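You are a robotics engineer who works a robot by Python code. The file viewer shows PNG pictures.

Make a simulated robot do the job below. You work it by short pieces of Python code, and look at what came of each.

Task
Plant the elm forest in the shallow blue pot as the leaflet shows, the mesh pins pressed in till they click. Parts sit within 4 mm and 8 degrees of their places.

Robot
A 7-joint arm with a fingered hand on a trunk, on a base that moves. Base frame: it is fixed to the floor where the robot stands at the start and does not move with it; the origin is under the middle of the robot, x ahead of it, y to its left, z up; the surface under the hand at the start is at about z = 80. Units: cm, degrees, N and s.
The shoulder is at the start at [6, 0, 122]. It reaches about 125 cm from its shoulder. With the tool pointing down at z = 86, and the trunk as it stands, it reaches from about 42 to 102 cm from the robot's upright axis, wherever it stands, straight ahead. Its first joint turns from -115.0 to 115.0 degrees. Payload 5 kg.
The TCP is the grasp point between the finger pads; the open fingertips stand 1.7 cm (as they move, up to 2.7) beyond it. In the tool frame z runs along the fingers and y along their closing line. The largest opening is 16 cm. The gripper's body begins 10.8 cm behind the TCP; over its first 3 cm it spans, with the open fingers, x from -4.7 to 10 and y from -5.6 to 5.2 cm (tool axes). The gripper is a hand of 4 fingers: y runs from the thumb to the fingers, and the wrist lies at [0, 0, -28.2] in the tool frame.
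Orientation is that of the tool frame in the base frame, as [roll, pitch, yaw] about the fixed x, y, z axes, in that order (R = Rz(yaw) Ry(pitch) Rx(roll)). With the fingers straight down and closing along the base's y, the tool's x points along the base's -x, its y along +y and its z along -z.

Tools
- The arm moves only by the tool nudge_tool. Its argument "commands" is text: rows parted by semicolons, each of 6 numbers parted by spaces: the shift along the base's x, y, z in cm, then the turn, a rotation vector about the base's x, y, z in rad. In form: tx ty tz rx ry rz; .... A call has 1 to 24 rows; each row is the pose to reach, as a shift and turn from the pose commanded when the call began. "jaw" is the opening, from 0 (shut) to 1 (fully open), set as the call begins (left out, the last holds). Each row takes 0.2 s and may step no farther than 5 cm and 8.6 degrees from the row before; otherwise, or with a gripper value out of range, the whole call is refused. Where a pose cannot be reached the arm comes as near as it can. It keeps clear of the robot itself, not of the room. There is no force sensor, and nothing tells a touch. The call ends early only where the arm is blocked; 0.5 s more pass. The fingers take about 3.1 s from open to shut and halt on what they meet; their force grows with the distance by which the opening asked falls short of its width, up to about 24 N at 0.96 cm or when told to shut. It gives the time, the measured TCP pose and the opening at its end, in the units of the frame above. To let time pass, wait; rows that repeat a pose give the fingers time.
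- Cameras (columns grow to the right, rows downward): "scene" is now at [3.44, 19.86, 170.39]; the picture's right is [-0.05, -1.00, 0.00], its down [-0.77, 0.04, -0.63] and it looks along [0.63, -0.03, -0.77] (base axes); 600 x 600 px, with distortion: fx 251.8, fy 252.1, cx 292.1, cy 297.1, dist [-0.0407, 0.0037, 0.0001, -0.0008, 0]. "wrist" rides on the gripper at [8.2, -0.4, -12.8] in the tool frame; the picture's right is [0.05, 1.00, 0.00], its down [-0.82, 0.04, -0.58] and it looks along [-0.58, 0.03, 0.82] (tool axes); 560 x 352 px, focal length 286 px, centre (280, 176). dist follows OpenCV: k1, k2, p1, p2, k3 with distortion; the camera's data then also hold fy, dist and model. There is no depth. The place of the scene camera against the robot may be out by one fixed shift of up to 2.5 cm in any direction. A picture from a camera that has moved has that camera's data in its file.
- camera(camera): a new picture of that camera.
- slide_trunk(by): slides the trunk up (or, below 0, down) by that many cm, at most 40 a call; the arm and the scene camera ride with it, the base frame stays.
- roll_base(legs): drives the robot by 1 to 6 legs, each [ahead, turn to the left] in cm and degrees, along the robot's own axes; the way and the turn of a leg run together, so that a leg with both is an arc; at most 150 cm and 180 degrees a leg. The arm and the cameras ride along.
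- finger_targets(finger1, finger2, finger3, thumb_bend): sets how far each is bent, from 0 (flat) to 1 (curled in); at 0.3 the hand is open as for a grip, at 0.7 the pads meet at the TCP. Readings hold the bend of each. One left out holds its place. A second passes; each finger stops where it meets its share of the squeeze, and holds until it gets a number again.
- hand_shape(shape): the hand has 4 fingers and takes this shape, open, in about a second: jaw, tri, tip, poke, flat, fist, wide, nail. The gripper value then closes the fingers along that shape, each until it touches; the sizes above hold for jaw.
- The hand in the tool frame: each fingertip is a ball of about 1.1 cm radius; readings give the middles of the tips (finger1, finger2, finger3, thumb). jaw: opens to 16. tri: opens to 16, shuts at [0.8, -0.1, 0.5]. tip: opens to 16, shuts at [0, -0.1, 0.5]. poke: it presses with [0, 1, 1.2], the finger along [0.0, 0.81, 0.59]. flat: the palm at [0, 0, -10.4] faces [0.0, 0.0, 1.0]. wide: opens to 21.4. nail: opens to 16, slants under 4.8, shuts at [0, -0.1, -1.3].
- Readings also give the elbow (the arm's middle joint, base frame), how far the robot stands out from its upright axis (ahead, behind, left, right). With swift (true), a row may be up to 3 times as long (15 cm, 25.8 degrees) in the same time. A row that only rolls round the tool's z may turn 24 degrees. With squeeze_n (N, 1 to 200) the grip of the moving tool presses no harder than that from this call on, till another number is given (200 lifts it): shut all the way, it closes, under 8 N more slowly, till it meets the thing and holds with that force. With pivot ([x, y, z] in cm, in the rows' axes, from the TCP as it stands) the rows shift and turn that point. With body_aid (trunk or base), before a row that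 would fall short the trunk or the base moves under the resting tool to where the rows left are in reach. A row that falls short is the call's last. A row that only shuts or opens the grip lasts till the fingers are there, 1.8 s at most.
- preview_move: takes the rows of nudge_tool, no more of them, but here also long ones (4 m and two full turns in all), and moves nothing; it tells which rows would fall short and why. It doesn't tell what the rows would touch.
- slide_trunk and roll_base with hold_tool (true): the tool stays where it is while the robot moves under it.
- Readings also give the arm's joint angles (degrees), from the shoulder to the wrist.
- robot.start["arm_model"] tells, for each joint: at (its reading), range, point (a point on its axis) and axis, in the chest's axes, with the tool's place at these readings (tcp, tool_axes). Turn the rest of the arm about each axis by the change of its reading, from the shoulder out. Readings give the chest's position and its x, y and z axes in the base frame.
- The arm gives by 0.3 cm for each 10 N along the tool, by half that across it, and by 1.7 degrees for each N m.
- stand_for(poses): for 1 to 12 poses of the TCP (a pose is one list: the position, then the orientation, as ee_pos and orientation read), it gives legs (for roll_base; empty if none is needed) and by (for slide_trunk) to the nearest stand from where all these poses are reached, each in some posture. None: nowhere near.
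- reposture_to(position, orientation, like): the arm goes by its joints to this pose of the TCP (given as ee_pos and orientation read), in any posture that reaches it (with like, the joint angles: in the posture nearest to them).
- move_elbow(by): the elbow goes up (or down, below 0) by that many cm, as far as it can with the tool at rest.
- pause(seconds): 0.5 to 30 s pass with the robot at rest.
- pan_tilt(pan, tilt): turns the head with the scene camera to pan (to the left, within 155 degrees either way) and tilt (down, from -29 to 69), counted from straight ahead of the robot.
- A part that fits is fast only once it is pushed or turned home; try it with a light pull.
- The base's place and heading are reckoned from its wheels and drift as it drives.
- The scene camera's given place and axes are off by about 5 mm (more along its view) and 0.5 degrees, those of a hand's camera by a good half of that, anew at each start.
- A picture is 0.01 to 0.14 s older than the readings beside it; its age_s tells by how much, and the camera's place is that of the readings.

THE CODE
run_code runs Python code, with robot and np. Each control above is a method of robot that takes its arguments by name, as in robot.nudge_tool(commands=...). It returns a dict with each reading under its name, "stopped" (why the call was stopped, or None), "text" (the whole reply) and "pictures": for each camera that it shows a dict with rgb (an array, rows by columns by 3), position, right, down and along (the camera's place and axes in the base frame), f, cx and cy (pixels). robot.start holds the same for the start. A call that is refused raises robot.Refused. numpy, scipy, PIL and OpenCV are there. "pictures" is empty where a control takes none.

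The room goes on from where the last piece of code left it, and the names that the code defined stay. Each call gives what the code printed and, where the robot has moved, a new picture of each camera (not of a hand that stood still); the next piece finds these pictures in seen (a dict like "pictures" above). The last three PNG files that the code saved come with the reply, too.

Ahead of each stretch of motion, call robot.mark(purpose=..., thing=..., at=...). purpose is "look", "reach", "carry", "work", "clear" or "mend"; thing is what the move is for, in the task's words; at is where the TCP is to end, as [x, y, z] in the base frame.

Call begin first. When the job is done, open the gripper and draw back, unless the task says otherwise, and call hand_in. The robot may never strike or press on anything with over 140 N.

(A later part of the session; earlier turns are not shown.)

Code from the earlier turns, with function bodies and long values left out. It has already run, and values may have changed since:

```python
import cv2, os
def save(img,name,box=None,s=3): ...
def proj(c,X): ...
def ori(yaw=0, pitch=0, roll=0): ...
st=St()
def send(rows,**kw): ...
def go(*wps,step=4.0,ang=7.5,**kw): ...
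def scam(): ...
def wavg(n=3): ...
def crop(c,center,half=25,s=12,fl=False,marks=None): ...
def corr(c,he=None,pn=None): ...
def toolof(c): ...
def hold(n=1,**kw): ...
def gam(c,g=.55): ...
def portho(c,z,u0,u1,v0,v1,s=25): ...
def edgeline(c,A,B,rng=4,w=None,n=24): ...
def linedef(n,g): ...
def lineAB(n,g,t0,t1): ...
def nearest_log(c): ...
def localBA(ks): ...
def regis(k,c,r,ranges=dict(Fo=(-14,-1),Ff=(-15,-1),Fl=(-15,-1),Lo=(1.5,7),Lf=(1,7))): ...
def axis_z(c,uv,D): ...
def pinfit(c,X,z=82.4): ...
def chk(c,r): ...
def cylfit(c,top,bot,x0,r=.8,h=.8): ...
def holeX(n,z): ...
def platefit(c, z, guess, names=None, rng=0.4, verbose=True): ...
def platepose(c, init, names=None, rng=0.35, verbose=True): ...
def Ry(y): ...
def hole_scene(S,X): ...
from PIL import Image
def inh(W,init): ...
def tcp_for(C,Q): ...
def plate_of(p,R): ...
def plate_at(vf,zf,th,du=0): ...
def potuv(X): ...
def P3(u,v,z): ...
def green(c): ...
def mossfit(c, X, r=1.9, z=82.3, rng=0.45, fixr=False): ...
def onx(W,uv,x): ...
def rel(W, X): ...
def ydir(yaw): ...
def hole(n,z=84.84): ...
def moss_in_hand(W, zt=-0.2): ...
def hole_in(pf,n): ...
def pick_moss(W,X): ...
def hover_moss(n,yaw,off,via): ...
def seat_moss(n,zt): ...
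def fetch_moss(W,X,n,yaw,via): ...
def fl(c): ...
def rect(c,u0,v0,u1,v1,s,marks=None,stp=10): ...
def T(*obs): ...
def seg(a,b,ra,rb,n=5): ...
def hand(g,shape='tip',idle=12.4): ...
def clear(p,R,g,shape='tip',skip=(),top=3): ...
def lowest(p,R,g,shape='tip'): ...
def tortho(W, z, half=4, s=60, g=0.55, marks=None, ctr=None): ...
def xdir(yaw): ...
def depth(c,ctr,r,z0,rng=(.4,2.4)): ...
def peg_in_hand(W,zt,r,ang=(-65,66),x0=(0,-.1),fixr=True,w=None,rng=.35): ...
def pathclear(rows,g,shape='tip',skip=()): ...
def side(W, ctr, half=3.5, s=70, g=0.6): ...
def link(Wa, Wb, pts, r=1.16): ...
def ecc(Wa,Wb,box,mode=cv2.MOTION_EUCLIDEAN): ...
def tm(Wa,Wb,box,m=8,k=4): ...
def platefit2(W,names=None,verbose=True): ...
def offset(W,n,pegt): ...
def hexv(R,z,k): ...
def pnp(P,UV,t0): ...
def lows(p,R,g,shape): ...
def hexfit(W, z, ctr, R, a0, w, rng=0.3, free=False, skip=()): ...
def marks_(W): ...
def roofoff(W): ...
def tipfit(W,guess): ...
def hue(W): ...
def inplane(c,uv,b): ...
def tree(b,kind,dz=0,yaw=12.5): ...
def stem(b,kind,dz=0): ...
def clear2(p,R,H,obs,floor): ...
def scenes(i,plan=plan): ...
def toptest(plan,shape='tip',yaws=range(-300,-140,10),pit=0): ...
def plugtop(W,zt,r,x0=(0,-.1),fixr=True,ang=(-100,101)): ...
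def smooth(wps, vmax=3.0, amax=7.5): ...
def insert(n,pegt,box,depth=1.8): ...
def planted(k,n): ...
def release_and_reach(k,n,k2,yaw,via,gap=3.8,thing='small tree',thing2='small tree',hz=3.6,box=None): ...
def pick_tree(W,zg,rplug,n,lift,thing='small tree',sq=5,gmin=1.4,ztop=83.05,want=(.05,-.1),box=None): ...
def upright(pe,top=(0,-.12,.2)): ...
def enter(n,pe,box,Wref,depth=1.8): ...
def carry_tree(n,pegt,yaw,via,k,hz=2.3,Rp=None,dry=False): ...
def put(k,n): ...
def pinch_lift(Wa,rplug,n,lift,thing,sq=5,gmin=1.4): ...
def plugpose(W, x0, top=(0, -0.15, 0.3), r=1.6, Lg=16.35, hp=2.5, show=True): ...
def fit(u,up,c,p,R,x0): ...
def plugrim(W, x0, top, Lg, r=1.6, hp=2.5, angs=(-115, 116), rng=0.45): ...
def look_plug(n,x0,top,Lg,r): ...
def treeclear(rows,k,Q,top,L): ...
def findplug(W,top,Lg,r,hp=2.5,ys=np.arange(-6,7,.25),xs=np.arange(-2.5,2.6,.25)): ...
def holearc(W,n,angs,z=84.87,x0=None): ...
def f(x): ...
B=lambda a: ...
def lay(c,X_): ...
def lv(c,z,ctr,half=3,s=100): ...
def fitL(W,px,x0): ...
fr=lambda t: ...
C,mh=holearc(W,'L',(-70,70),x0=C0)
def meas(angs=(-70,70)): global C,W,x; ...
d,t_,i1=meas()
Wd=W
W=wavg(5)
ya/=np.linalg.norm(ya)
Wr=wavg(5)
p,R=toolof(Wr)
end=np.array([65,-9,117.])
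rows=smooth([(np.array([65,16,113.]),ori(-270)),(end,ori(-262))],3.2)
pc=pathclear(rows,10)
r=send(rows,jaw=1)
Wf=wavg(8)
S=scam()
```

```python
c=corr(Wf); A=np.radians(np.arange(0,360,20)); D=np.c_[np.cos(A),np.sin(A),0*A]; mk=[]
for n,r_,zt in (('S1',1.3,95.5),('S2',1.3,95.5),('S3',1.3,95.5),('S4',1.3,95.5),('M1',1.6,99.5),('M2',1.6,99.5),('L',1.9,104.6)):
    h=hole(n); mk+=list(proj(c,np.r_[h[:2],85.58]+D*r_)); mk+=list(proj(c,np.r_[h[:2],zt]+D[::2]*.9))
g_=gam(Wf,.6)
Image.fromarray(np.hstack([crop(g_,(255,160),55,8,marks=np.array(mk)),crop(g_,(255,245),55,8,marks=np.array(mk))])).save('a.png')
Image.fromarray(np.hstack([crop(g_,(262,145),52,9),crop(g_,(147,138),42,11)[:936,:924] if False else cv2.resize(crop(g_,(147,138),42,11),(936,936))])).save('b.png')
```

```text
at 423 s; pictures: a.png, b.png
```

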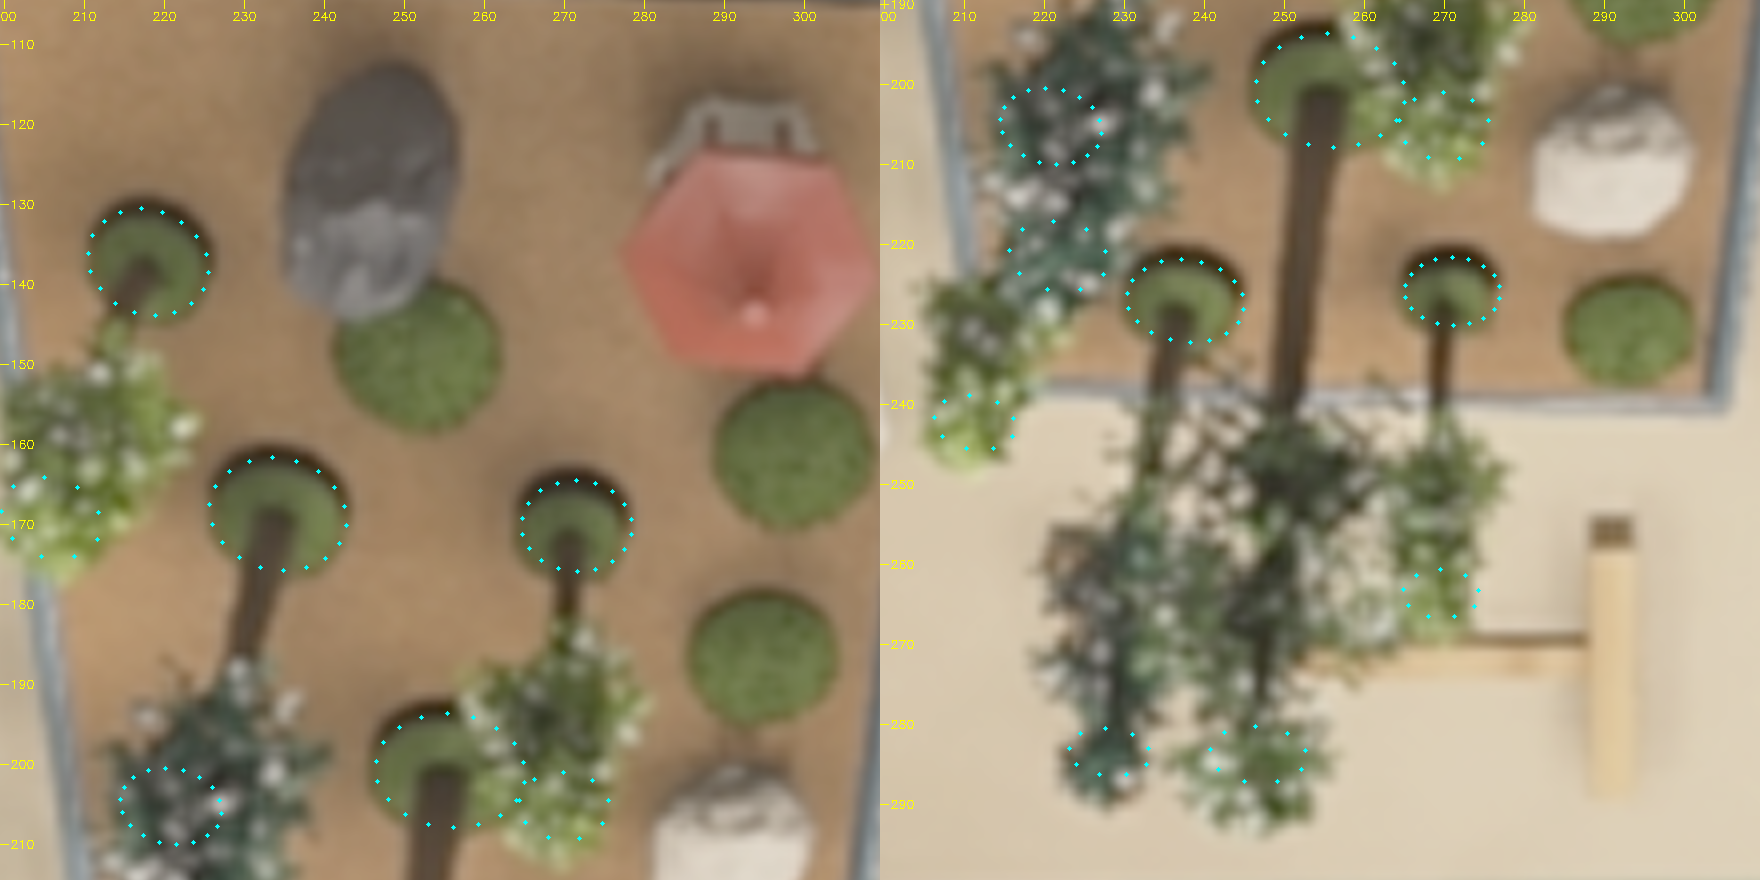

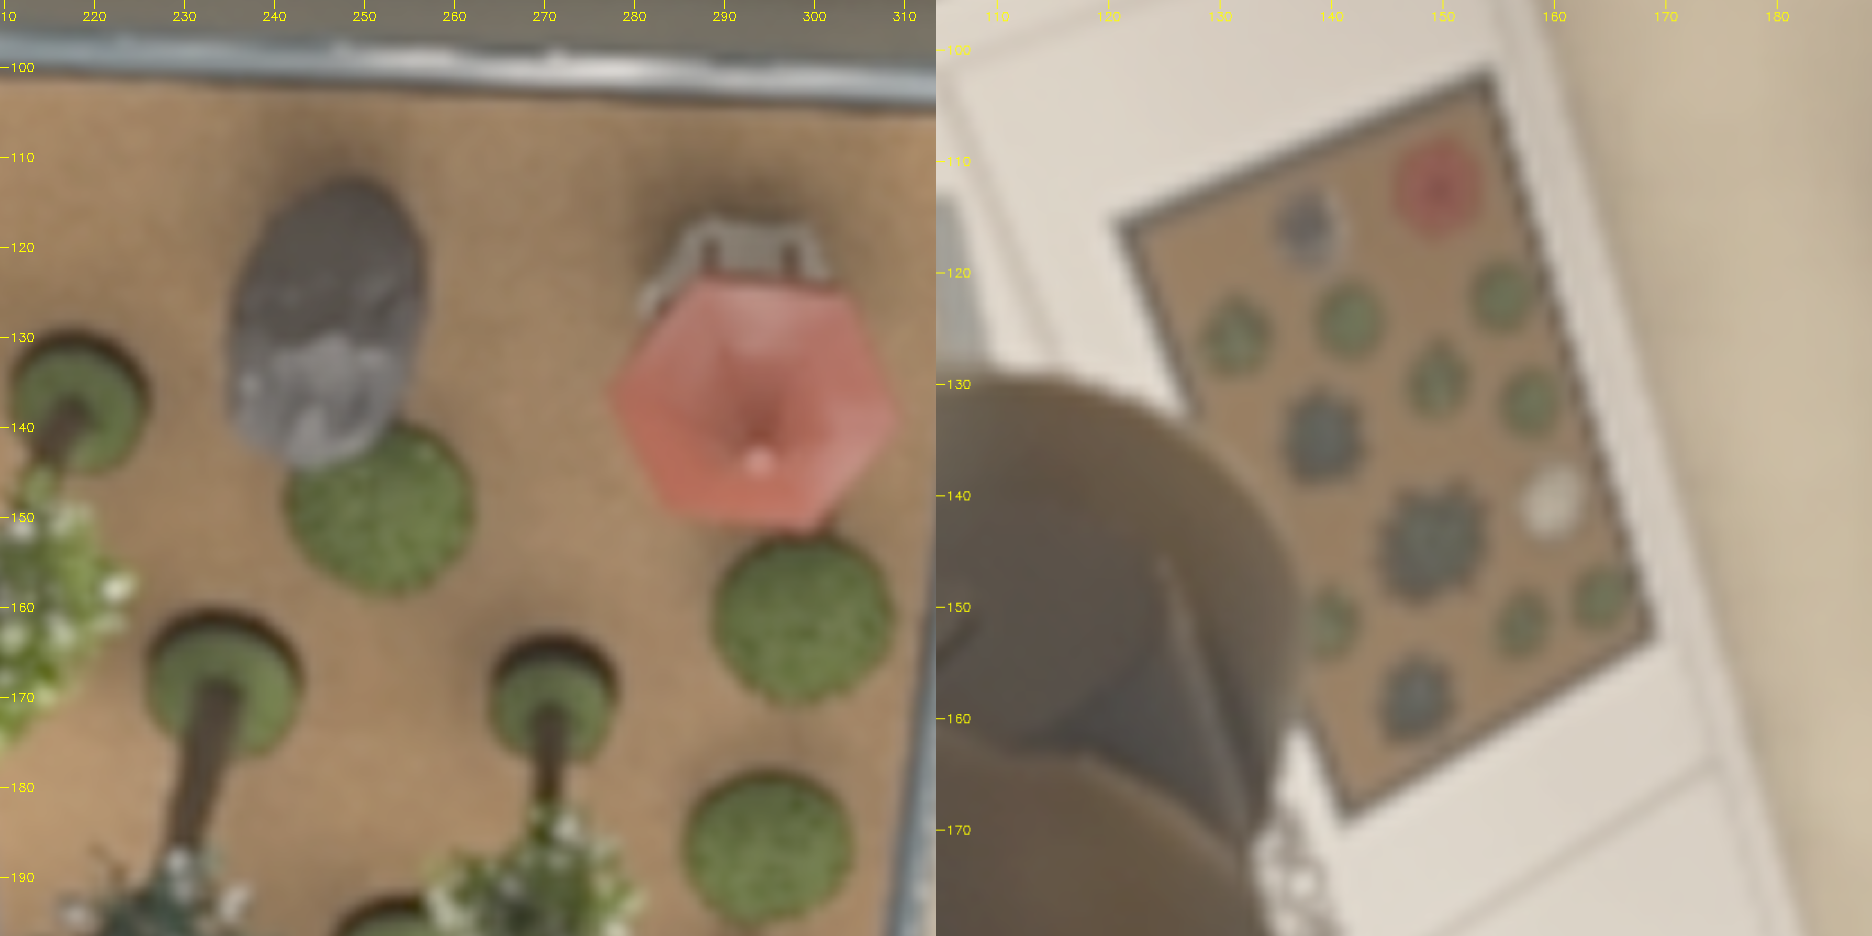

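Request:
hand_in()

```text
Handed in.
```

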